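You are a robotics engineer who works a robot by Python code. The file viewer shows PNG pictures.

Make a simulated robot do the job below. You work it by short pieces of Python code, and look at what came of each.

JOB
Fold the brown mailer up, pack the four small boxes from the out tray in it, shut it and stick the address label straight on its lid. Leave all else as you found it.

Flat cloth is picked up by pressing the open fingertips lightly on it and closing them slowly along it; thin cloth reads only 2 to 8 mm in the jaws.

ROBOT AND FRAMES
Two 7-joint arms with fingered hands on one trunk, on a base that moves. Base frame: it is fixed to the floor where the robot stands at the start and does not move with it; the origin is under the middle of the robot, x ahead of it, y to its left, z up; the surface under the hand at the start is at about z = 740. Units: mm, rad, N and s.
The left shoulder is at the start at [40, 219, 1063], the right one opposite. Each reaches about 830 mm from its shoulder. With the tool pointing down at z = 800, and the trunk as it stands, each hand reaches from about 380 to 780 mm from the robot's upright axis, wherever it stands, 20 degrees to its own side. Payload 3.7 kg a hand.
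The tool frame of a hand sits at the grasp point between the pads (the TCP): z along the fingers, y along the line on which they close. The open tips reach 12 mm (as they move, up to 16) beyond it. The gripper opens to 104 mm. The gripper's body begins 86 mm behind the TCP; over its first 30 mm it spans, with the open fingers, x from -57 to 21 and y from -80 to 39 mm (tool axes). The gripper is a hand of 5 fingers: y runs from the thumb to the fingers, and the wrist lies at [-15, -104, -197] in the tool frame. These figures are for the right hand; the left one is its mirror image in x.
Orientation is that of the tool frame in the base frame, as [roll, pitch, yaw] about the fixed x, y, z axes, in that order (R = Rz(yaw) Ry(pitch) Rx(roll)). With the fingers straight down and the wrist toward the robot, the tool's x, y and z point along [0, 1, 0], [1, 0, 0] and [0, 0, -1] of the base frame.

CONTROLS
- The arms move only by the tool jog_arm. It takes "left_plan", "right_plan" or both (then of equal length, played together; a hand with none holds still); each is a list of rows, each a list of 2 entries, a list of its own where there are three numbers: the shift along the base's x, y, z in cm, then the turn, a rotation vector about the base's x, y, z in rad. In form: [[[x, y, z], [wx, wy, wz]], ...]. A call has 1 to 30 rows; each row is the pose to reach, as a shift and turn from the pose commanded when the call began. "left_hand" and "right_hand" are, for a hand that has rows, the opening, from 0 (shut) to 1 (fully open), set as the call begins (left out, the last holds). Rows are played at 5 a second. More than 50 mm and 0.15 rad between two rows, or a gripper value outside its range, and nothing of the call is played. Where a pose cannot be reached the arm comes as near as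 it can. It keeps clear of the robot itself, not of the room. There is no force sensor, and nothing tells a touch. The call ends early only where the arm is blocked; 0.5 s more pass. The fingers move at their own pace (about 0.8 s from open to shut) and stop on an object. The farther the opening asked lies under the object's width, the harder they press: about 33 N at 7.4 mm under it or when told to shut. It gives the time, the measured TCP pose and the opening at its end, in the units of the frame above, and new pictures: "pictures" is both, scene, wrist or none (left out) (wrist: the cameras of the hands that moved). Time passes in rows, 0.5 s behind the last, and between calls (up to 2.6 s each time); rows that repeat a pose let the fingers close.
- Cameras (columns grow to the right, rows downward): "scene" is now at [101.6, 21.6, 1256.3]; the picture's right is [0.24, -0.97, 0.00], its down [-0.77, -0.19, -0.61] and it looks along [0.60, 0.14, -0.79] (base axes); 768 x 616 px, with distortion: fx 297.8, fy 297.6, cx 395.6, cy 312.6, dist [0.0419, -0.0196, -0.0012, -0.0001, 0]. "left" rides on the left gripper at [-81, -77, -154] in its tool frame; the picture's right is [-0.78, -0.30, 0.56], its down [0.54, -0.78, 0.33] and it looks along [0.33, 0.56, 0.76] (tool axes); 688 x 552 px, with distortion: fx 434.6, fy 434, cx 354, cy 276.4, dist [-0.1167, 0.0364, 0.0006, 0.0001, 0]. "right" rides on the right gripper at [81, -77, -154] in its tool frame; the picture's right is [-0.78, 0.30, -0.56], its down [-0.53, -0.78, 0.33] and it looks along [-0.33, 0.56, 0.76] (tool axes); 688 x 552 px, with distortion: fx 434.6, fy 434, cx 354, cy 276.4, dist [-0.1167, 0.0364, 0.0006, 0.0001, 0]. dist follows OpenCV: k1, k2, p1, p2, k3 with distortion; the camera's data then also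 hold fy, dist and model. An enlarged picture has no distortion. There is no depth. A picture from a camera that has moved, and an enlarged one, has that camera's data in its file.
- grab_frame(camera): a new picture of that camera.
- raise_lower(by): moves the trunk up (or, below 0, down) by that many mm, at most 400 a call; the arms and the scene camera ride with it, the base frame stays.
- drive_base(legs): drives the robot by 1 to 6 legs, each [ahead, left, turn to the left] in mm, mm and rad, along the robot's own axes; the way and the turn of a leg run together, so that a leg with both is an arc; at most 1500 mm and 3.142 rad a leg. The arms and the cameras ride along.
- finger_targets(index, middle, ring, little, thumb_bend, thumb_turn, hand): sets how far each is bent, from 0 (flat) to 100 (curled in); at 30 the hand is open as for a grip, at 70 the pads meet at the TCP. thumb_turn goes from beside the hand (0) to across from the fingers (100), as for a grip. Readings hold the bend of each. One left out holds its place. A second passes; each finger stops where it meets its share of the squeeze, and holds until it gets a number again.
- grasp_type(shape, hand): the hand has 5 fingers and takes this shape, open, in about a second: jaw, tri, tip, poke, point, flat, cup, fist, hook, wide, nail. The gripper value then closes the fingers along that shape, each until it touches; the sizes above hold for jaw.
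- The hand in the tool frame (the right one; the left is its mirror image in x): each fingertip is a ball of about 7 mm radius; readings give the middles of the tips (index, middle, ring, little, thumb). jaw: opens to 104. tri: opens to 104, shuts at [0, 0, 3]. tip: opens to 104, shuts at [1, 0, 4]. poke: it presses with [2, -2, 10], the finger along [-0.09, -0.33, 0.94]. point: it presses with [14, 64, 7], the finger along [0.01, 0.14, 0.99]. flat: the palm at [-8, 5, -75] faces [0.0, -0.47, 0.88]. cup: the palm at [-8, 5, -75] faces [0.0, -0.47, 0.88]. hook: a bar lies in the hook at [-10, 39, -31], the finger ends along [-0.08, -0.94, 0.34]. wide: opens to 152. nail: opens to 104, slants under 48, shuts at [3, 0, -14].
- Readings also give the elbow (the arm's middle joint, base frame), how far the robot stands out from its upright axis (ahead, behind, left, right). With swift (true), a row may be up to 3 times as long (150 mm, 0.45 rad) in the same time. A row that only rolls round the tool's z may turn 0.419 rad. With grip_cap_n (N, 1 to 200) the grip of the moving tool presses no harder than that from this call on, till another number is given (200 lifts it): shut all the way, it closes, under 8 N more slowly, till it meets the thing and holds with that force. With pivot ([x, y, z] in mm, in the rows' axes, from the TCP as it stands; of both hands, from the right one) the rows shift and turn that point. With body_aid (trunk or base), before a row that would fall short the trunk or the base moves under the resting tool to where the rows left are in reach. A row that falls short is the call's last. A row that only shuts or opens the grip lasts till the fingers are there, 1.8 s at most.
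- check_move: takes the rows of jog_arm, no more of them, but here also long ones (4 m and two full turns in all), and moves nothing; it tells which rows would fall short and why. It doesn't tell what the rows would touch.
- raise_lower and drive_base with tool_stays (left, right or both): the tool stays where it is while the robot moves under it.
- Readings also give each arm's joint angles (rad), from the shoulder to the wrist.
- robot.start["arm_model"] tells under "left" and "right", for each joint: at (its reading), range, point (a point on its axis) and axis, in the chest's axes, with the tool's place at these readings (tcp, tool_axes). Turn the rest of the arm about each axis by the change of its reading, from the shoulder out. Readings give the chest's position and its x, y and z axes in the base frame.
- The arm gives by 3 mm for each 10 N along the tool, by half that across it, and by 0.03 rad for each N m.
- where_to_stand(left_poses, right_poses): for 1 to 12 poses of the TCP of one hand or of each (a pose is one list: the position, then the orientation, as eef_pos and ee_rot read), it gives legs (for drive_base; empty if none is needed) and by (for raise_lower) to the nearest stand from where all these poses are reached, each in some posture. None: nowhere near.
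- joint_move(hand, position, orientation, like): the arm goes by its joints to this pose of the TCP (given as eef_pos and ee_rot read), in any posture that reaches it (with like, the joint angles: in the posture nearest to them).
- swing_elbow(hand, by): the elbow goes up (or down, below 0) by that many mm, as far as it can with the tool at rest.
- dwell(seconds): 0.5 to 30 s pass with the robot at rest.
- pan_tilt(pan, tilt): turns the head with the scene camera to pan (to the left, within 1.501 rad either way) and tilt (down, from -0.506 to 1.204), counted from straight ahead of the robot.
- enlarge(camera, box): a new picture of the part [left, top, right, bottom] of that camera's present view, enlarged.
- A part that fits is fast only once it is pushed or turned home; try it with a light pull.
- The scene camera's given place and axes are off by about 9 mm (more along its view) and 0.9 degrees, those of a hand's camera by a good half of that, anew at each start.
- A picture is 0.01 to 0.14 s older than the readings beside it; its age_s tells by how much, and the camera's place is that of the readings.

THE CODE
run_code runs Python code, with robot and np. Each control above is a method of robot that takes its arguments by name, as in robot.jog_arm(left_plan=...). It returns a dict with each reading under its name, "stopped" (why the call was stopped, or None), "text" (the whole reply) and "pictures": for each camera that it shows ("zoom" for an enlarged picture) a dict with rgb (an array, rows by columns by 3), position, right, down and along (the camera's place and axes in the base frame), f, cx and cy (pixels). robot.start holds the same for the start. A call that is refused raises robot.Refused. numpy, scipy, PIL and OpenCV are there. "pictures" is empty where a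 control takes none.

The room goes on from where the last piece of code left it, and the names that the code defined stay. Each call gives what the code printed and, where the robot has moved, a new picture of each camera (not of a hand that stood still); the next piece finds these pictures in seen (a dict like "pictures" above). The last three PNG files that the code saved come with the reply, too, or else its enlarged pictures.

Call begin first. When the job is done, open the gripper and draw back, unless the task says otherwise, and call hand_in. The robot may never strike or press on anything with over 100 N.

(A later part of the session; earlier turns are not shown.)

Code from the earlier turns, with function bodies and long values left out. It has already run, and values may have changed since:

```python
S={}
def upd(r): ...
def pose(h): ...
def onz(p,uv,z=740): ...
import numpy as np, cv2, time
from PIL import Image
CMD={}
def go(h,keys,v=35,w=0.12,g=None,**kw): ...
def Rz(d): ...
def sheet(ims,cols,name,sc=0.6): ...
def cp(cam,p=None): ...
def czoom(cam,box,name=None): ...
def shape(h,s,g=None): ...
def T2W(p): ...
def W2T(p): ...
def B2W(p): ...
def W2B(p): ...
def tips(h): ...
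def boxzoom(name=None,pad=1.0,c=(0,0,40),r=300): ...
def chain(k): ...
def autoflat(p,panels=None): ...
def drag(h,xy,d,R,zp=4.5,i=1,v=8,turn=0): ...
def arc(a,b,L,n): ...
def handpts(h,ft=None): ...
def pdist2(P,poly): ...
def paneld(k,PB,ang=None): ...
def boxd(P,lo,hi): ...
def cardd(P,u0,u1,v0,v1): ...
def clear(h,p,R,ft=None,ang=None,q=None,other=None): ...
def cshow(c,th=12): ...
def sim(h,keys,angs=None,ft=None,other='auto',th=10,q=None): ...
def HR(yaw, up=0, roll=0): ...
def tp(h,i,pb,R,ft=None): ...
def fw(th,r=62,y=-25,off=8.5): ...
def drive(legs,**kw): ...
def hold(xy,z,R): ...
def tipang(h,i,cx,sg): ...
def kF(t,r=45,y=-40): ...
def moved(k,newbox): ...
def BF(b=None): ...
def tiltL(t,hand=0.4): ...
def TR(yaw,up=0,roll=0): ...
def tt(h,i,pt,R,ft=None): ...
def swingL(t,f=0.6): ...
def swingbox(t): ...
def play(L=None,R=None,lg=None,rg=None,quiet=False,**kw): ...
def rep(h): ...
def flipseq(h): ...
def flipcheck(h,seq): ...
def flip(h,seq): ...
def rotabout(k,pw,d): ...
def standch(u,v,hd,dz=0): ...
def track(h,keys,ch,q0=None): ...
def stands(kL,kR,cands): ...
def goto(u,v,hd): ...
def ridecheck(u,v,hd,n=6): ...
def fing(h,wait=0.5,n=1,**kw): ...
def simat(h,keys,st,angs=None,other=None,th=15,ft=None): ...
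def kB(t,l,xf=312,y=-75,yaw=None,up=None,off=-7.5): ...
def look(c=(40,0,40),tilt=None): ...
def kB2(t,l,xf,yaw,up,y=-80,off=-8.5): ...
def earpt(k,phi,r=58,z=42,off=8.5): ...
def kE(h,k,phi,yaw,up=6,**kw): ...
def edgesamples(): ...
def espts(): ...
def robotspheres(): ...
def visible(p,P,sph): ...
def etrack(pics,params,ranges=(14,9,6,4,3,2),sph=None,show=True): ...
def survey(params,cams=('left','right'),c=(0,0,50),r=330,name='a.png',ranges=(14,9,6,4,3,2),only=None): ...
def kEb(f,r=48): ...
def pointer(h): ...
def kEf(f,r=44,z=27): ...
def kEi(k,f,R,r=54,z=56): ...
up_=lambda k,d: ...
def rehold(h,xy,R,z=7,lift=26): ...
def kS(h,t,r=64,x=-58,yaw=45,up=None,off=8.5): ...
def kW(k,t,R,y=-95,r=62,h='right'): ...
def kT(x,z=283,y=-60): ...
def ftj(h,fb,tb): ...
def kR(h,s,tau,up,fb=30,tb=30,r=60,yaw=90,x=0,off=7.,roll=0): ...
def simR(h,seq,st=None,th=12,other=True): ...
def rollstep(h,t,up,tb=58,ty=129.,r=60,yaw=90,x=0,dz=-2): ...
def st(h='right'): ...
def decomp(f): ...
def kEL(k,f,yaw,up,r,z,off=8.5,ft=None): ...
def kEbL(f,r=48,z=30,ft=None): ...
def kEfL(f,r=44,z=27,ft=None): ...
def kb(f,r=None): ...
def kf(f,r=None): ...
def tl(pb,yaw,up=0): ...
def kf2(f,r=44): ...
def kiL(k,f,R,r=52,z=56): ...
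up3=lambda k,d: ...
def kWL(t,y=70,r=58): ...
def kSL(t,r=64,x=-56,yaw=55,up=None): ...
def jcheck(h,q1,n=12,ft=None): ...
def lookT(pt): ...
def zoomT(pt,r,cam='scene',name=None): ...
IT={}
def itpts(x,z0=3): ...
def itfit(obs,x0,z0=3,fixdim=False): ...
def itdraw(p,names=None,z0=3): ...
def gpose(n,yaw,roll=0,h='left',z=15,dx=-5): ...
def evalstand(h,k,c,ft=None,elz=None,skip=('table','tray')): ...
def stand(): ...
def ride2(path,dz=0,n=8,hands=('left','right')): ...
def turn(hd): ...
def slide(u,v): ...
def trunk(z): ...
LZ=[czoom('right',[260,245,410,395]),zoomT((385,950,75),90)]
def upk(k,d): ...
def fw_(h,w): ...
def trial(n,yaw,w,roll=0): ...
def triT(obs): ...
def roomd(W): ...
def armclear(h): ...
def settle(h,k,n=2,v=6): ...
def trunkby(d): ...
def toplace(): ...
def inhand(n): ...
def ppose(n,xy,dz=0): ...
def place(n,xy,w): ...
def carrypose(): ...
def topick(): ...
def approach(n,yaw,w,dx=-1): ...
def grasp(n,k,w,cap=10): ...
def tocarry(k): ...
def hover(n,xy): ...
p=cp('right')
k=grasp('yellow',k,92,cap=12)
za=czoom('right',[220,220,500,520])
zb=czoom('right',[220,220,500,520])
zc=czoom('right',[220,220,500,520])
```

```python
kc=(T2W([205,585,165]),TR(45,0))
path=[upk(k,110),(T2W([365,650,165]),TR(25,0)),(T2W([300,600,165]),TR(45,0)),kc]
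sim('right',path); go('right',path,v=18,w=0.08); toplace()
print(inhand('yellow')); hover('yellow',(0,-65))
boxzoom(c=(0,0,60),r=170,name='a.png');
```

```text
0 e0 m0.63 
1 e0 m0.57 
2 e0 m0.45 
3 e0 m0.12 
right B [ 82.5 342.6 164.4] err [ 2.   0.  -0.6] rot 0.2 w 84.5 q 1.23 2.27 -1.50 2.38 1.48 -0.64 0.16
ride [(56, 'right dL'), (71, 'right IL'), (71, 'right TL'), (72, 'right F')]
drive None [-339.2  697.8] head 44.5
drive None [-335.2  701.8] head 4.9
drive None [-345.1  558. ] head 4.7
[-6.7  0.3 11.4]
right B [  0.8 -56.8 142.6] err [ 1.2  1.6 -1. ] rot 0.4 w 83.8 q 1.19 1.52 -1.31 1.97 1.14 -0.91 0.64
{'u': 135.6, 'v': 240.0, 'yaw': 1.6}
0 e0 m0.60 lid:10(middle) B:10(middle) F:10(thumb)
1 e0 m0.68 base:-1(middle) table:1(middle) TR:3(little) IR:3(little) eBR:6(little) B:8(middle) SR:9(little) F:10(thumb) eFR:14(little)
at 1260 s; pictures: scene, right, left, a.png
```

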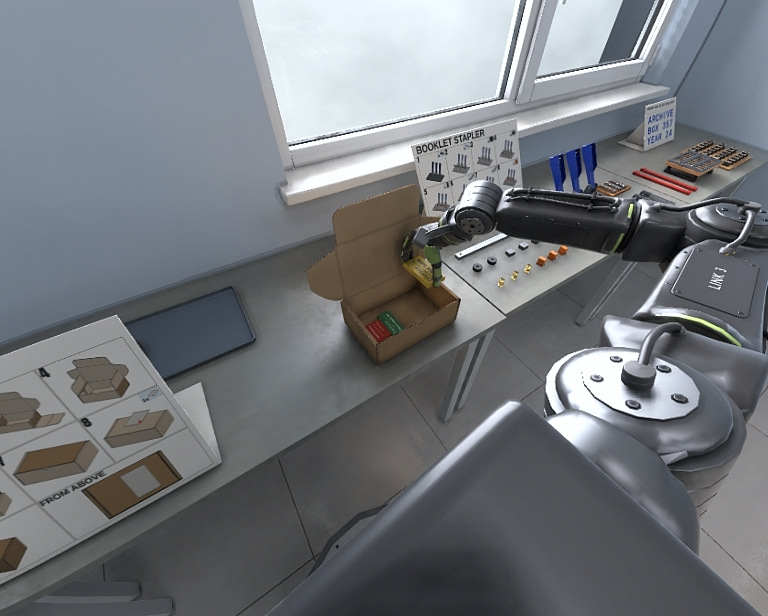

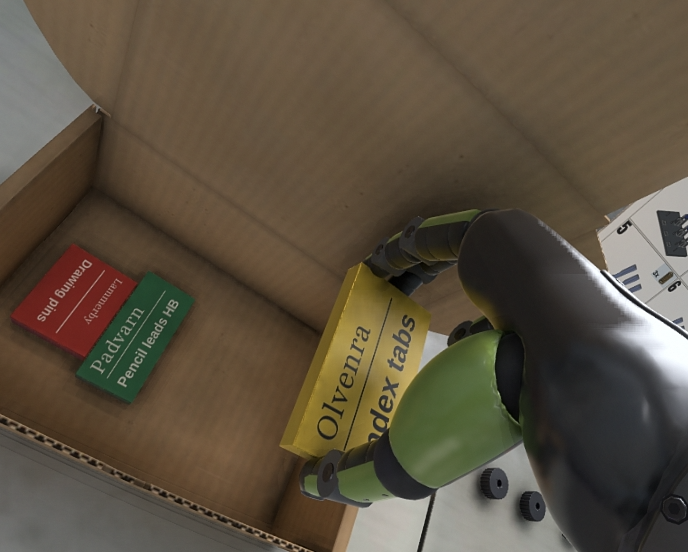

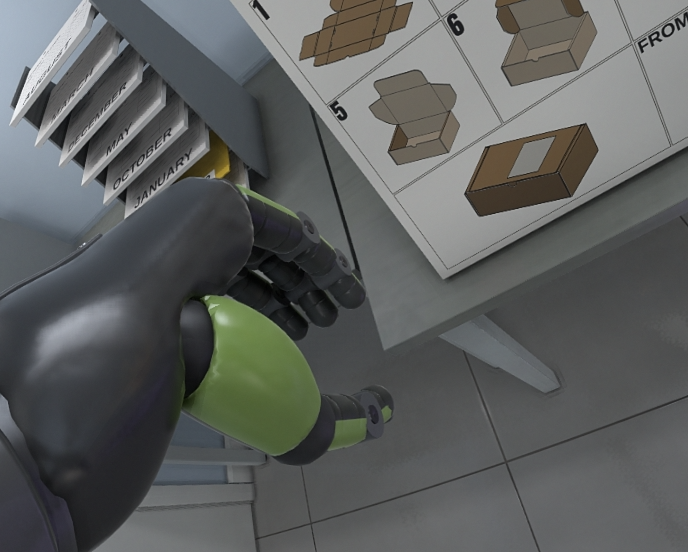

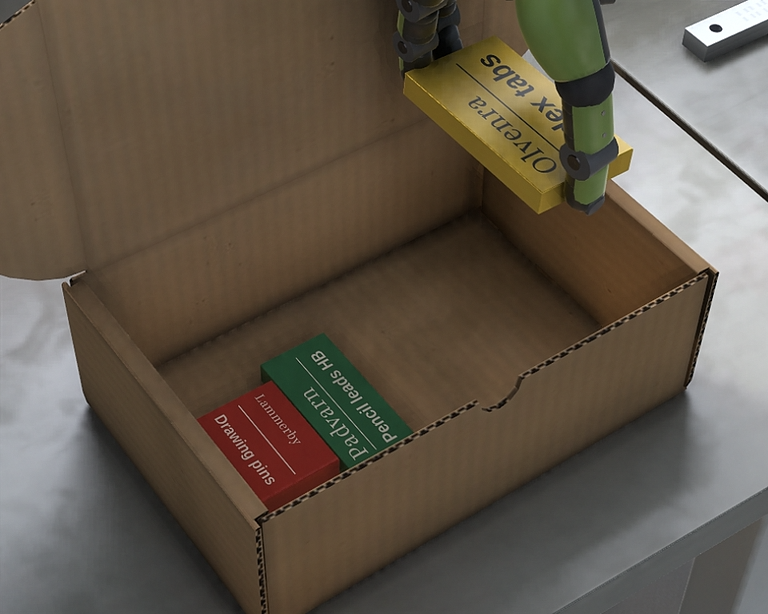

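```python
p=cp('right'); print([W2B(onz(p,uv,B2W([0,0,13.2])[2]))[0].round().tolist() for uv in ((150,272),(193,298),(128,402),(77,374))])
k1=ppose('yellow',(-1,-55)); kp=ppose('yellow',(-1,-65))
go('right',[upk(k1,100),upk(k1,14)],v=14,quiet=True)
e=pose('right')[0]-CMD['right'][0]; kp=(kp[0]-e,kp[1])
go('right',[upk(kp,6),upk(kp,0)],v=2.5)
play(R=[CMD['right']]*6,rg=1.0,quiet=True)
go('right',[upk(kp,22)],v=6,quiet=True); go('right',[upk(k1,40),upk(k1,130)],v=18,quiet=True)
survey(['u','v','yaw'],cams=('right',),name=None)
z=boxzoom(c=(0,0,20),r=170,name='a.png')
```

```text
[[41.0, 45.0, 13.0], [41.0, 12.0, 13.0], [-37.0, 12.0, 13.0], [-36.0, 45.0, 13.0]]
right B [  0.6 -58.5  14. ] err [1.9 0.9 0.4] rot 0.2 w 83.3 q 1.04 1.41 -1.54 1.84 0.78 -0.62 0.92
{'u': 136.8, 'v': 237.2, 'yaw': 2.6}
at 1277 s; pictures: scene, right, a.png
```

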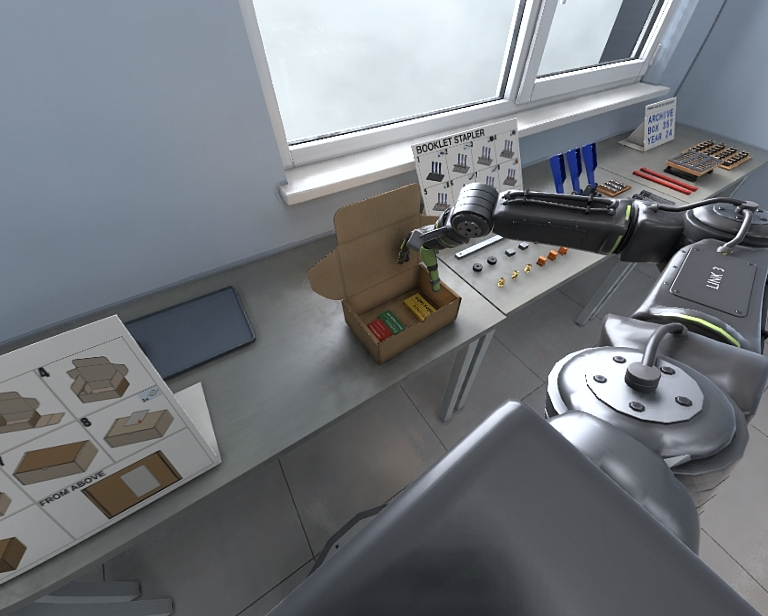

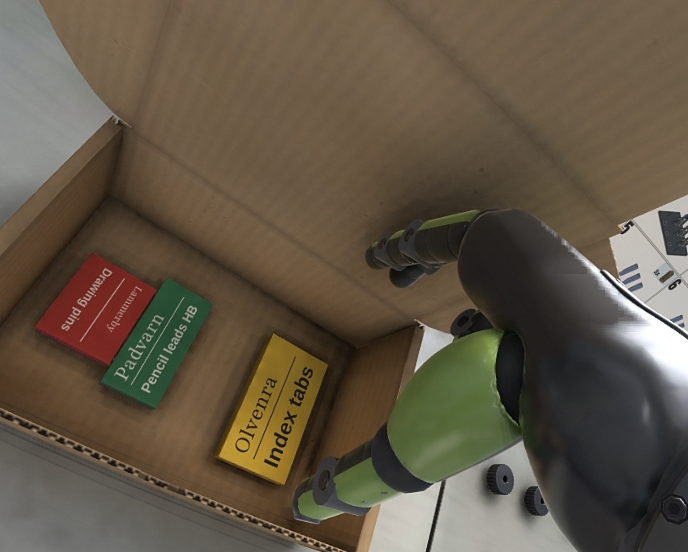

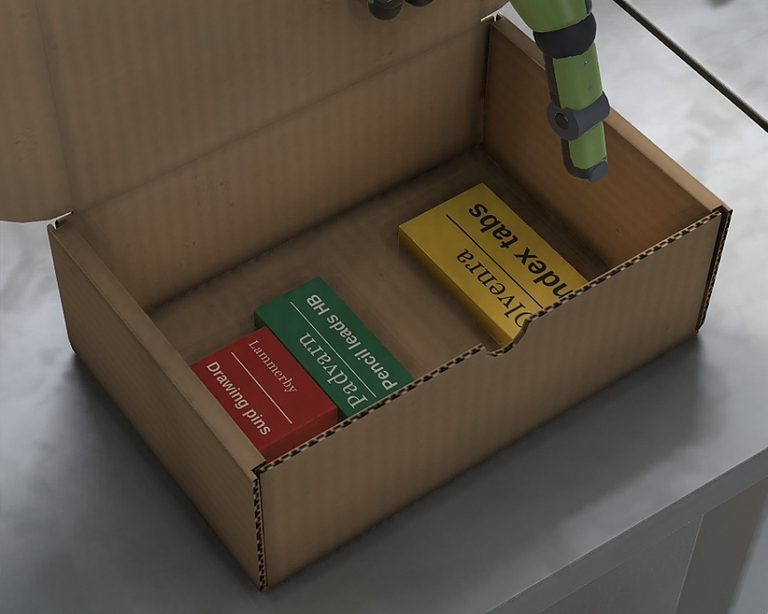

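```python
p=cp('right'); print([W2B(onz(p,uv,B2W([0,0,13.2])[2]))[0].round().tolist() for uv in ((212,306),(152,407),(272,333),(217,457),(328,364),(285,483))])
topick(); lookT((400,700,0))
it=IT['purple']; Rp_=TR(it[2]+90,0); nrm=Rz(it[2])@np.array([0,1.,0])
fm=np.array(S['right_fingertips'])[:2].mean(0)
def kpush(d,z): return (T2W(np.array([it[0],it[1],z])+nrm*d)-Rp_@fm,Rp_)
path=[(T2W([320,640,165]),TR(80,0)),kpush(36,130),kpush(36,40)]
sim('right',path+[kpush(36,21),kpush(-45,14)],th=0)
go('right',path,v=22,grip_cap_n=200); print(armclear('right'),W2T(tips('right'))[[0,1,4]].round(1).tolist())
Image.fromarray(itdraw(cp('right'),['purple'])).save('a.png')
```

```text
[[39.0, 10.0, 13.0], [-38.0, 12.0, 13.0], [44.0, -38.0, 13.0], [-48.0, -38.0, 13.0], [44.0, -89.0, 13.0], [-46.0, -88.0, 13.0]]
right B [-179.1  -96.2  166.3] err [0.9 1.3 1.3] rot 0.3 w 96.9 q 1.24 2.18 -1.48 2.31 1.51 -0.67 0.11
ride [(49, 'right dL'), (70, 'right cardL'), (73, 'right F'), (73, 'right IL')]
drive None [-345.   701.1] head 4.8
drive None [-343.   700.8] head 44.2
drive None [-285.4  732.9] head 44.0
0 e0 m0.78 
1 e0 m0.77 
2 e0 m0.85 tray:28(middle)
3 e0 m0.85 tray:9(middle)
4 e0 m0.74 tray:2(middle)
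right B [263.4 535.2  44.7] err [-0.3  0.9  1.1] rot 0.4 w 96.9 q 1.13 1.11 -1.39 1.10 2.15 -1.02 -1.29
tray:29(middle) [[355.0, 840.0, 42.2], [373.0, 843.1, 40.5], [387.4, 726.2, 42.5]]
at 1293 s; pictures: scene, right, left, a.png
```

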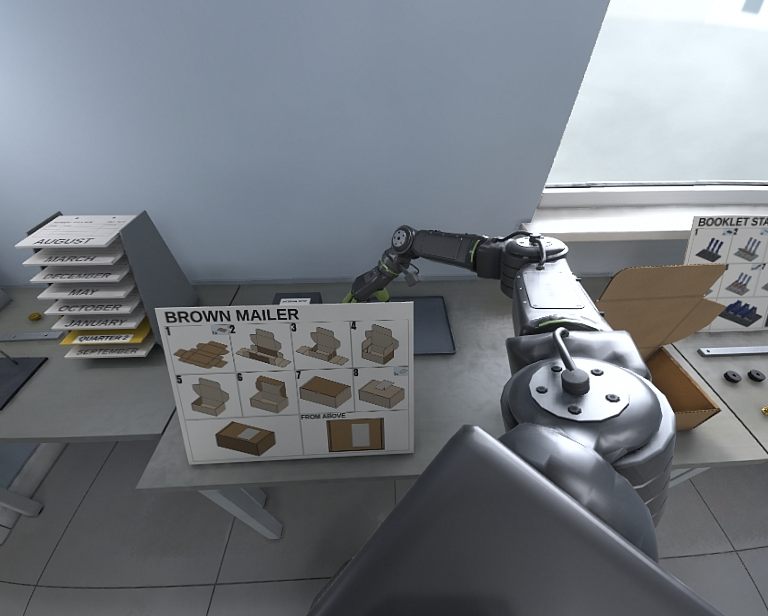

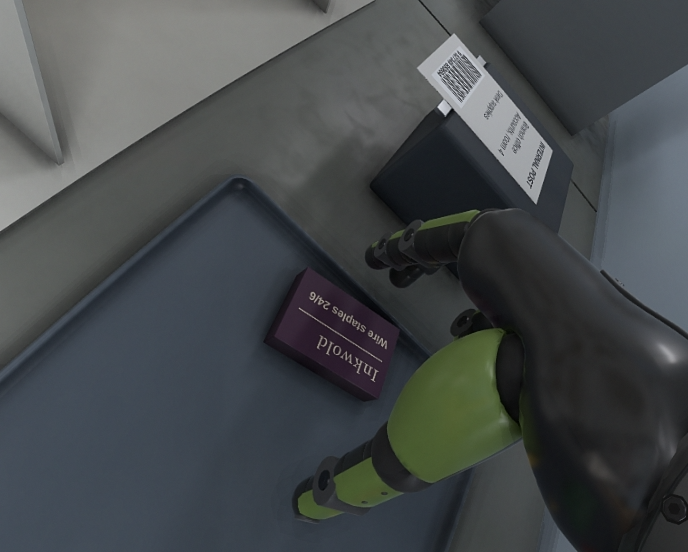

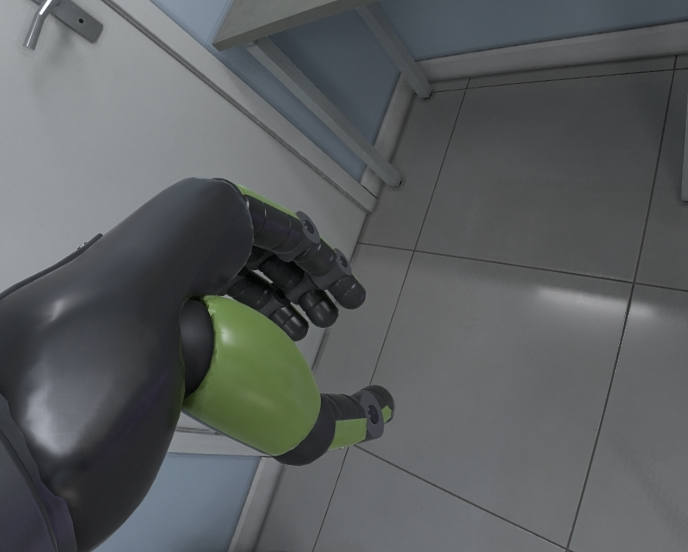

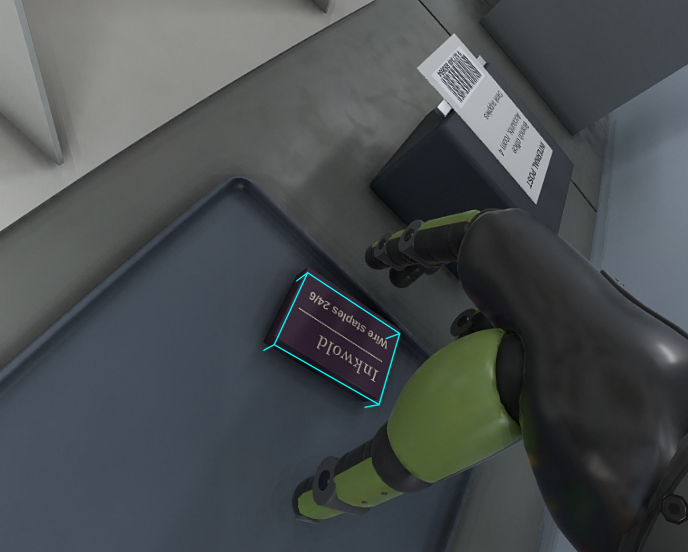

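```python
LZ.append(czoom('right',[390,20,600,220]))
play(R=[CMD['right']]*4,rg=72/104,quiet=True)
fm=np.array(S['right_fingertips'])[:2].mean(0); print(fm)
go('right',[kpush(35,30)],v=8,quiet=True); e=pose('right')[0]-CMD['right'][0]
def kq(d,z): k=kpush(d,z); return (k[0]-e,k[1])
go('right',[kq(35,21)],v=3); print(W2T(tips('right'))[[0,1,4]].round(1).tolist())
go('right',[kq(22,20.5),kq(16,20)],v=2)
Image.fromarray(itdraw(cp('right'),['purple'])).save('a.png')
```

```text
[-0.1 43.3  4.3]
right B [260.  549.3  25.8] err [-0.2  0.7  1.9] rot 0.3 w 71.8 q 1.10 1.06 -1.39 1.07 2.14 -0.99 -1.29
[[354.8, 838.5, 20.9], [371.9, 841.8, 22.1], [380.9, 753.7, 22.8]]
right B [263.4 529.5  23.2] err [ 0.2 -0.3  0.3] rot 0.4 w 71.7 q 1.08 1.09 -1.37 1.06 2.16 -1.01 -1.33
at 1301 s; pictures: scene, right, a.png
```

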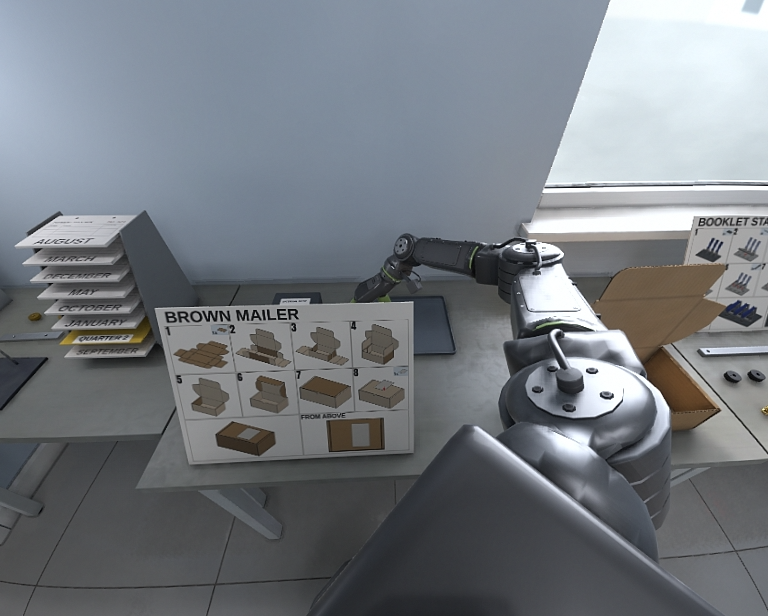

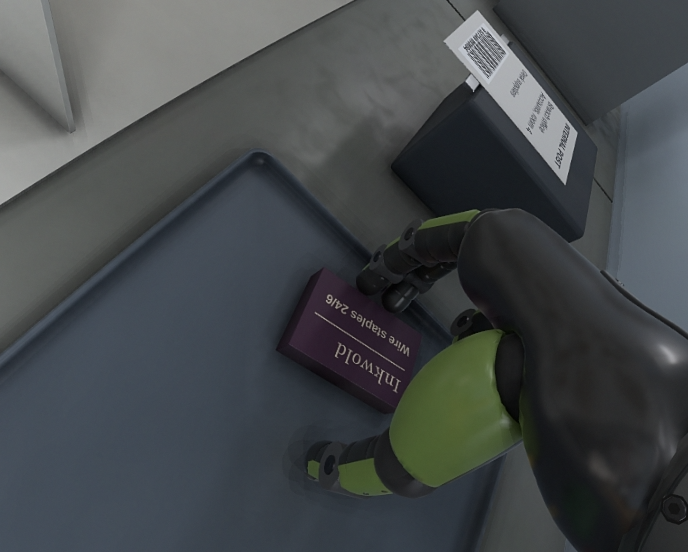

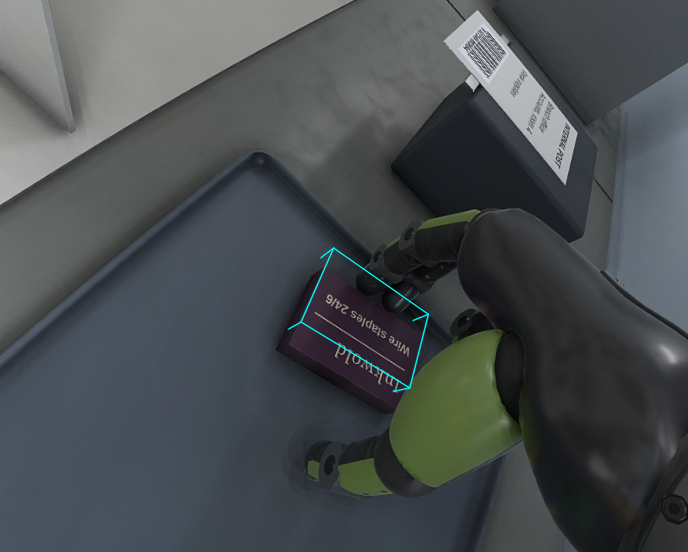

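```python
go('right',[kq(8,15),kq(-44,14.5)],v=4)
go('right',[kq(-36,15),kq(-34,70)],v=8,quiet=True)
p=cp('right'); z1=czoom('right',[180,230,460,480]); 
IT['purple'][:2]+=-nrm[:2]*73
sheet([z1['rgb'],itdraw(z1,['purple'])],2,'a.png',sc=1)
```

```text
right B [272.5 471.2  18.9] err [0.1 0.7 1.5] rot 0.3 w 71.7 q 1.00 1.16 -1.31 1.00 2.22 -1.07 -1.48
at 1307 s; pictures: scene, right, a.png
```

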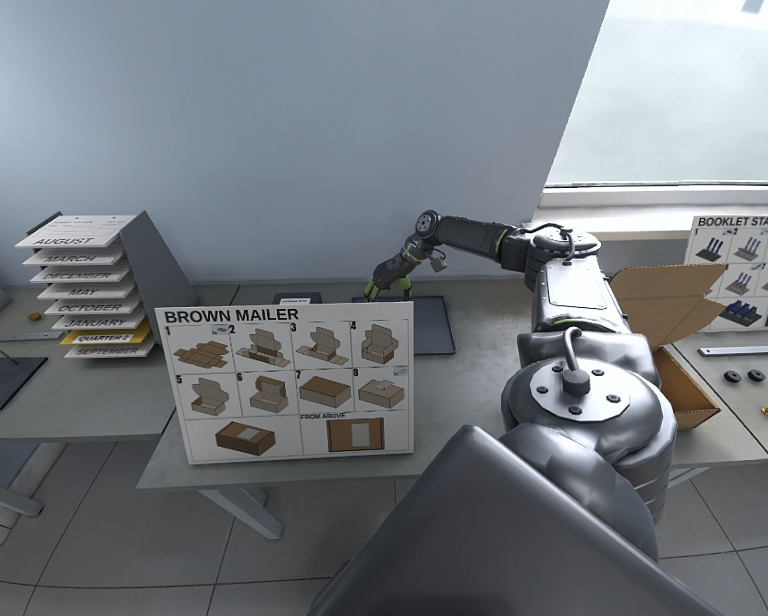

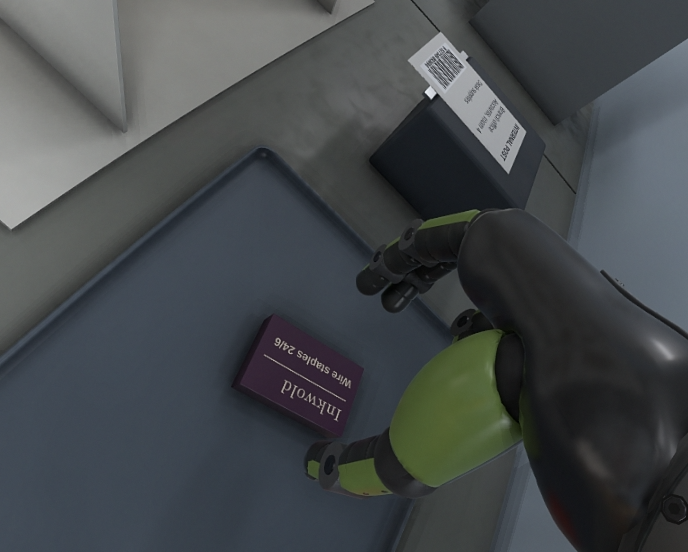

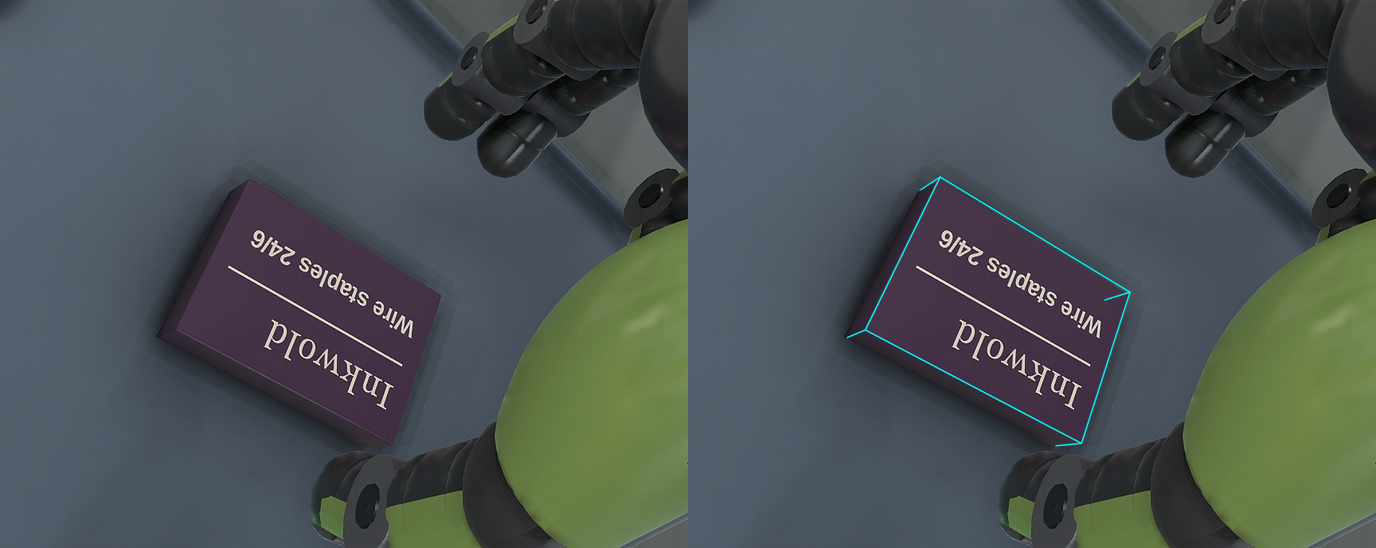

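```python
IT['purple'],e=itfit([(z1,3,(251,179)),(z1,0,(441,295)),(z1,2,(176,332)),(z1,1,(393,444)),(z1,6,(157,337))],IT['purple'],fixdim=True); print(IT['purple'].round(1),e)
k=gpose('purple',IT['purple'][2],0,h='right',z=14.5,dx=0)
path=[(T2W([385,715,100]),TR(60,0)),upk(k,80),upk(k,26)]
sim('right',path+[k],th=0)
go('right',path,v=15,w=0.09,g=81/104); print(armclear('right'))
k=grasp('purple',k,65,cap=12)
go('right',[upk(k,35)],v=6); za=czoom('right',[220,220,500,520]); upd(robot.dwell(seconds=5)); zb=czoom('right',[220,220,500,520]); print(S['right_grip_width'],armclear('right'))
sheet([za['rgb'],zb['rgb']],2,'a.png',sc=0.85)
```

```text
[386.1 733.4  11.3  65.   44.1  13.3] 1.7660536736799486
0 e0 m0.93 
1 e0 m0.71 
2 e0 m0.78 tray:24(index) cardL:34(fore)
3 e0 m0.83 tray:-2(index) cardL:37(fore)
right B [271.6 485.   41.6] err [0.2 0.5 1.1] rot 0.2 w 80.2 q 1.10 1.31 -1.49 1.73 0.71 -0.96 1.33
tray:26(index) cardL:36(fore)
right B [272.3 485.6  15.6] err [ 0.4 -0.1  1.1] rot 0.4 w 80.2 q 1.05 1.28 -1.50 1.68 0.66 -0.92 1.38
[[431.2, 752.3, 11.6], [435.7, 736.2, 12.2], [338.0, 724.5, 12.2]]
right B [272.1 485.9  15.7] err [0.2 0.2 1.2] rot 0.3 w 60.5 q 1.05 1.27 -1.50 1.68 0.66 -0.91 1.38
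[[421.4, 751.1, 11.9], [425.8, 733.8, 11.7], [350.0, 727.0, 12.0]]
right B [273.  486.3  27.2] err [1.1 0.6 0.7] rot 0.2 w 60.5 q 1.07 1.29 -1.49 1.70 0.68 -0.94 1.36
right B [272.5 486.7  50.4] err [0.6 1.  0.9] rot 0.2 w 60.5 q 1.10 1.32 -1.47 1.74 0.73 -0.98 1.32
60.5 tray:35(middle) cardL:36(fore)
at 1324 s; pictures: scene, right, a.png
```

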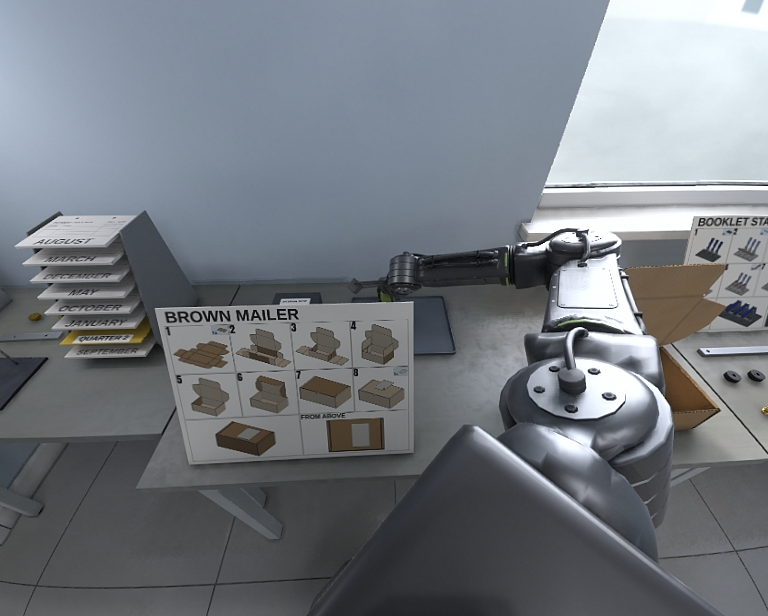

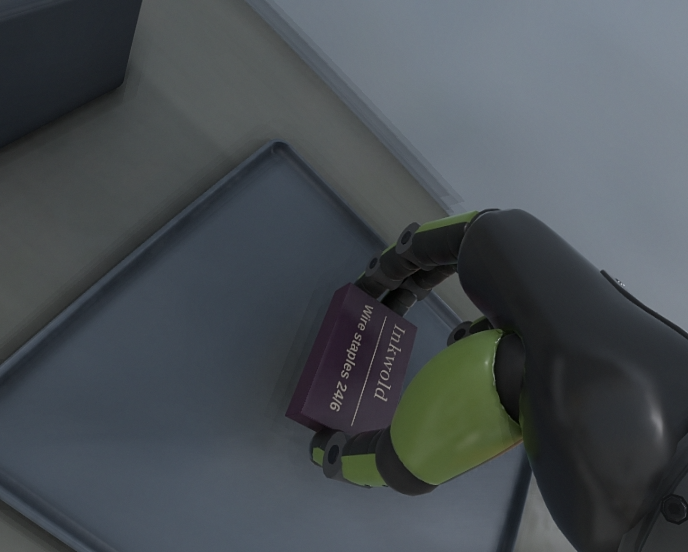

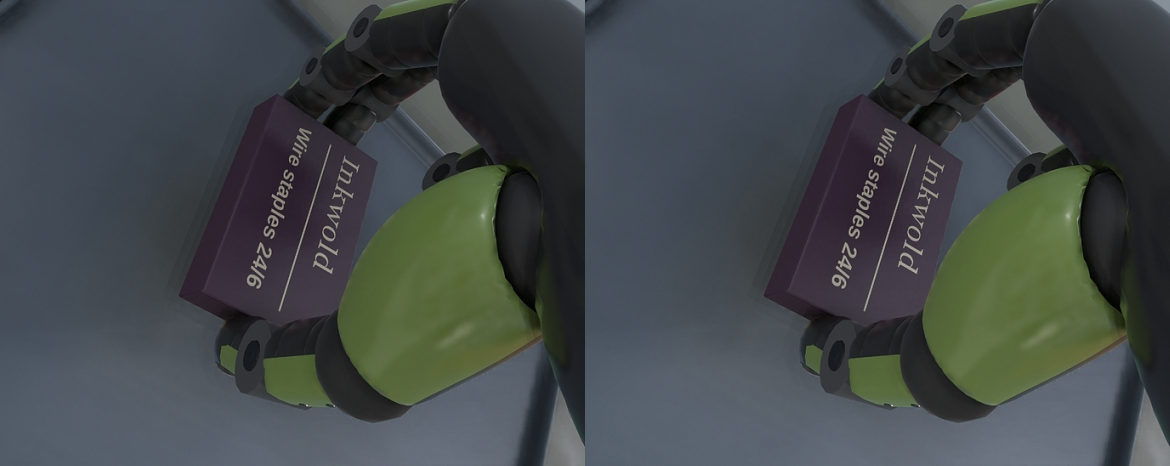

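```python
kc=(T2W([205,585,165]),TR(45,0))
path=[upk(k,110),(T2W([365,650,165]),TR(28,0)),(T2W([300,600,165]),TR(45,0)),kc]
go('right',path,v=18,w=0.08); toplace()
print(inhand('purple')); hover('purple',(0,-13.5))
kp=ppose('purple',(0,-13.5))
go('right',[upk(kp,90),upk(kp,30)],v=14,quiet=True); e=pose('right')[0]-CMD['right'][0]; kp=(kp[0]-e,kp[1])
go('right',[upk(kp,17)],v=4)
z1=czoom('right',[140,200,500,520]); z2=boxzoom(c=(0,-10,20),r=90)
sheet([z1['rgb'],z2['rgb']],2,'a.png',sc=1)
```

```text
right B [ 84.6 345.1 165.4] err [0.8 0.8 0.4] rot 0.5 w 61.1 q 1.27 2.25 -1.54 2.37 1.45 -0.65 0.18
ride [(54, 'right dL'), (72, 'right F'), (72, 'right IL'), (72, 'right SL')]
drive None [-336.3  700. ] head 44.0
drive None [-336.3  700.8] head 5.0
drive None [-338.3  559.7] head 4.9
[-1.3 -0.4 12.7]
right B [  0.4 -12.5 147.4] err [ 0.  -0.3  2.5] rot 0.1 w 61.3 q 1.25 1.46 -1.38 2.06 1.03 -0.98 0.80
{'u': 136.0, 'v': 236.6, 'yaw': 2.2}
0 e0 m0.52 
1 e0 m0.61 base:0(middle) table:2(middle) F:13(thumb) B:15(middle)
right B [ -0.4 -12.6  33.8] err [-0.5  0.7  2.7] rot 0.1 w 61.4 q 1.11 1.37 -1.59 1.94 0.70 -0.73 1.03
at 1343 s; pictures: scene, right, left, a.png
```

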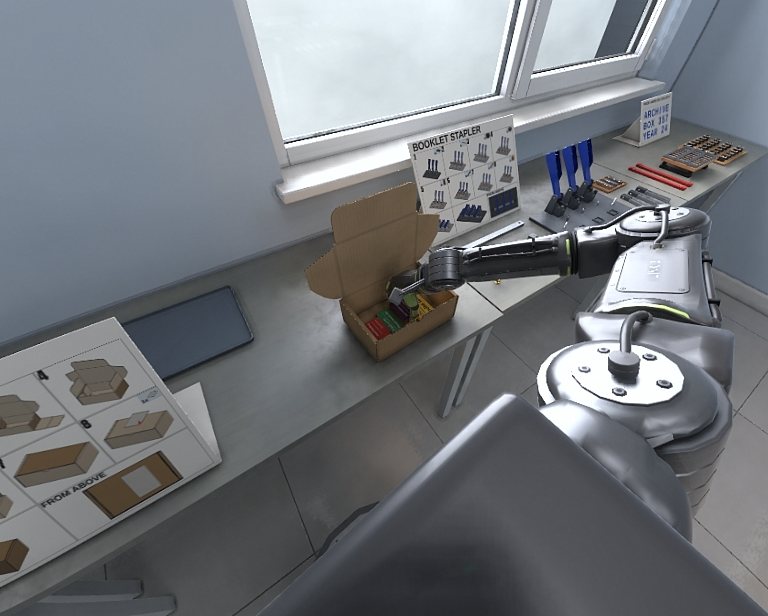

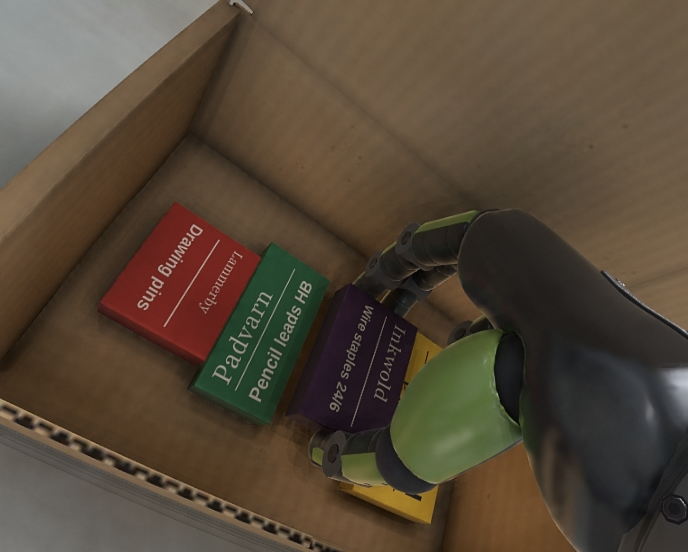

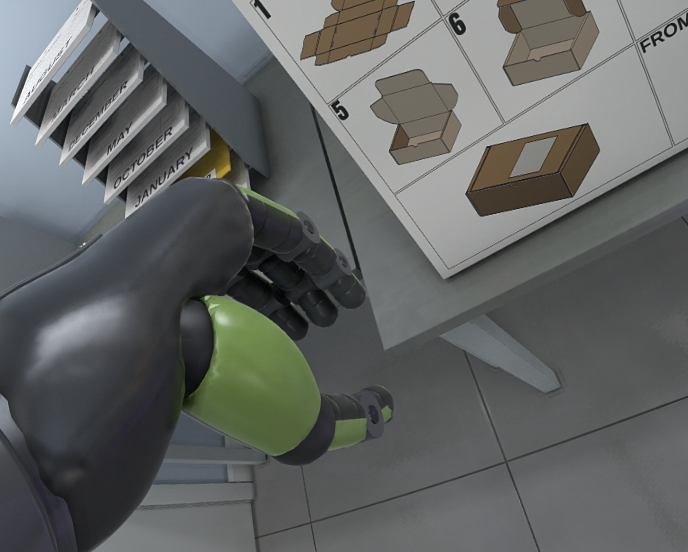

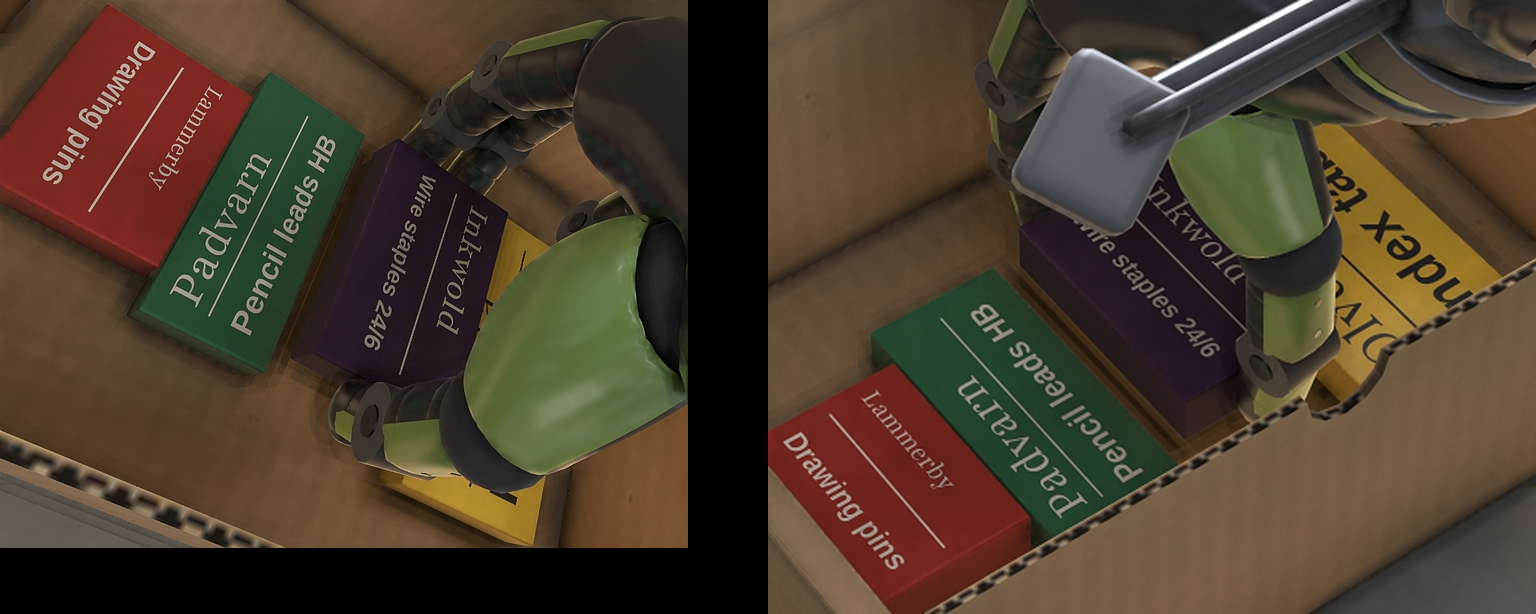

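```python
zz=lambda z:B2W([0,0,z])[2]
g=[W2B(onz(z1,uv,zz(13.2)))[0] for uv in ((364,134),(266,363))]
pu=[W2B(onz(z1,uv,zz(34.4)))[0] for uv in ((399,139),(312,354),(509,213))]
print(np.round(g,1),np.round(pu,1))
gap=np.mean([x[1] for x in g])-np.mean([x[1] for x in pu[:2]]); print('gap left',gap)
dy=float(np.clip(gap-2.3,-3,3)); kp=(kp[0]+BF()[1]@np.array([0,dy,0]),kp[1])
go('right',[upk(kp,14),upk(kp,0)],v=2.5); print('tips',W2B(tips('right'))[[0,1,4]].round(1).tolist())
play(R=[CMD['right']]*6,rg=76/104,quiet=True)
go('right',[upk(kp,25)],v=6,quiet=True); go('right',[upk(kp,130),(B2W([-60,-60,170]),HR(0,0))],v=22,quiet=True)
survey(['u','v','yaw','F','B','lid'],cams=('right',),name=None)
z=boxzoom(c=(0,0,20),r=170,name='a.png')
```

```text
[[ 40.9  11.1  13.2]
 [-34.5  11.2  13.2]] [[ 32.1   8.4  34.4]
 [-33.1   9.1  34.4]
 [ 32.4 -35.   34.4]]
gap left 2.411926752907494
right B [  1.1 -12.1  16.3] err [0.9 1.1 2.2] rot 0.1 w 61.4 q 1.07 1.35 -1.59 1.91 0.66 -0.70 1.07
tips [[38.2, -3.1, 12.4], [38.4, -21.1, 12.8], [-37.1, -12.3, 12.2]]
{'u': 134.7, 'v': 237.2, 'yaw': 2.1, 'F': 92.7, 'B': 88.1, 'lid': 0.4}
at 1350 s; pictures: scene, right, a.png
```

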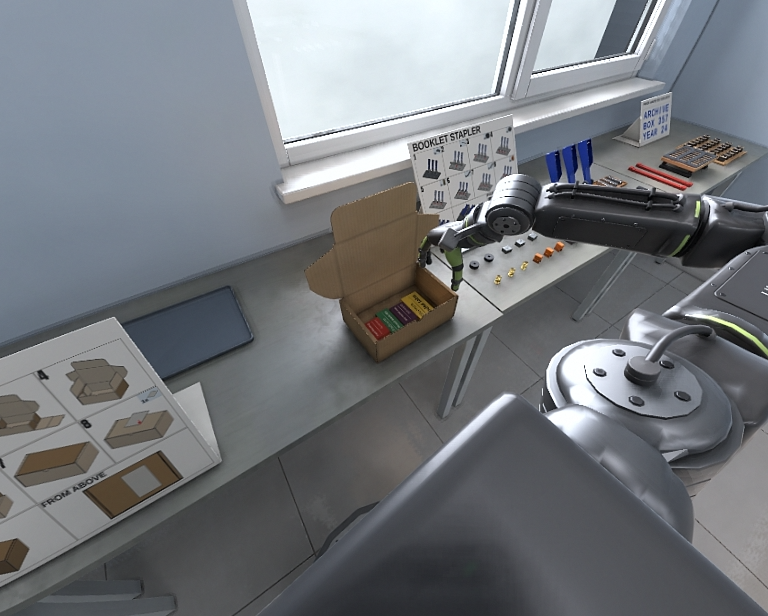

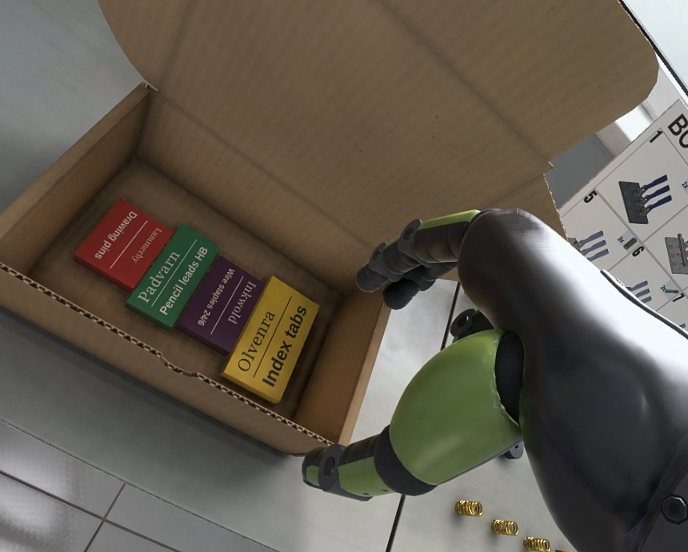

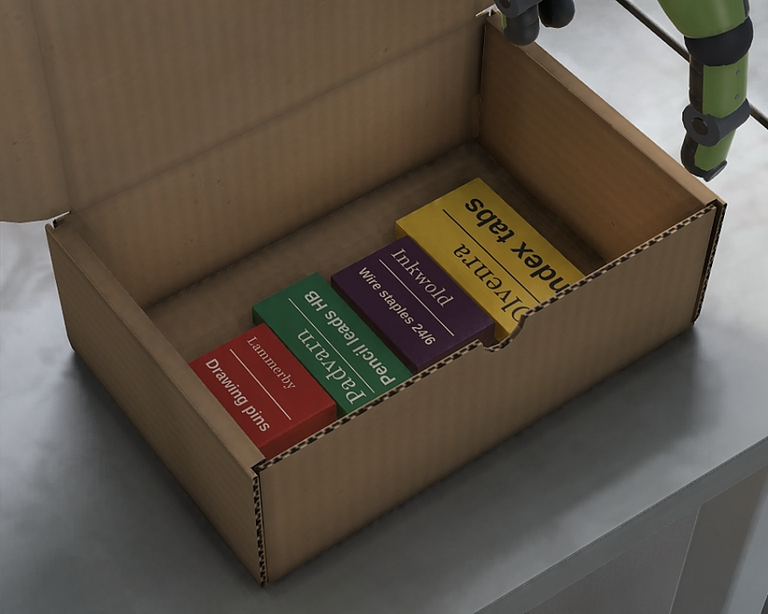

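```python
go('right',[(B2W([-130,-110,200]),HR(5,0))],v=25,quiet=True,grip_cap_n=200)
s=stand(); ride2([(-420,s[1],s[2]),(-420,237,s[2]),(-420,237,1)])
slide(-420,237); turn(1); look(c=(30,0,120))
print(W2T(pose('left')[0]),W2T(pose('right')[0]))
go('left',[(B2W([-120,330,200]),HR(-45,0))],v=35,w=0.1)
go('right',[(B2W([-100,-230,240]),HR(10,0))],v=35,w=0.1)
shape('right','jaw',0.4)
pics=survey(['u','v','yaw','F','B','lid','tuck','dL','dR'],cams=('left','right'),c=(30,0,120))
```

```text
ride [(108, 'right F'), (108, 'right IR'), (108, 'right SR'), (108, 'right TR')]
drive None [-425.4  230.6] head 5.5
drive None [-422.1  232.1] head 0.6
[-120.9  766.1  199.4] [-106.4 -226.9  203.3]
left B [-118.   329.7  198.8] err [ 2.  -0.3 -1.2] rot 0.3 w 37.2 q 1.28 1.44 -1.22 1.96 1.73 -1.03 -0.28
right B [ -99.6 -230.3  238.5] err [ 0.4 -0.3 -1.5] rot 0.1 w 78.8 q 1.41 1.13 -1.19 2.13 1.18 -1.34 0.79
{'u': 135.5, 'v': 236.8, 'yaw': 2.2, 'F': 92.7, 'B': 87.7, 'lid': 0.3, 'tuck': -0.3, 'dL': 0.0, 'dR': 1.2}
at 1366 s; pictures: scene, right, left, a.png
```

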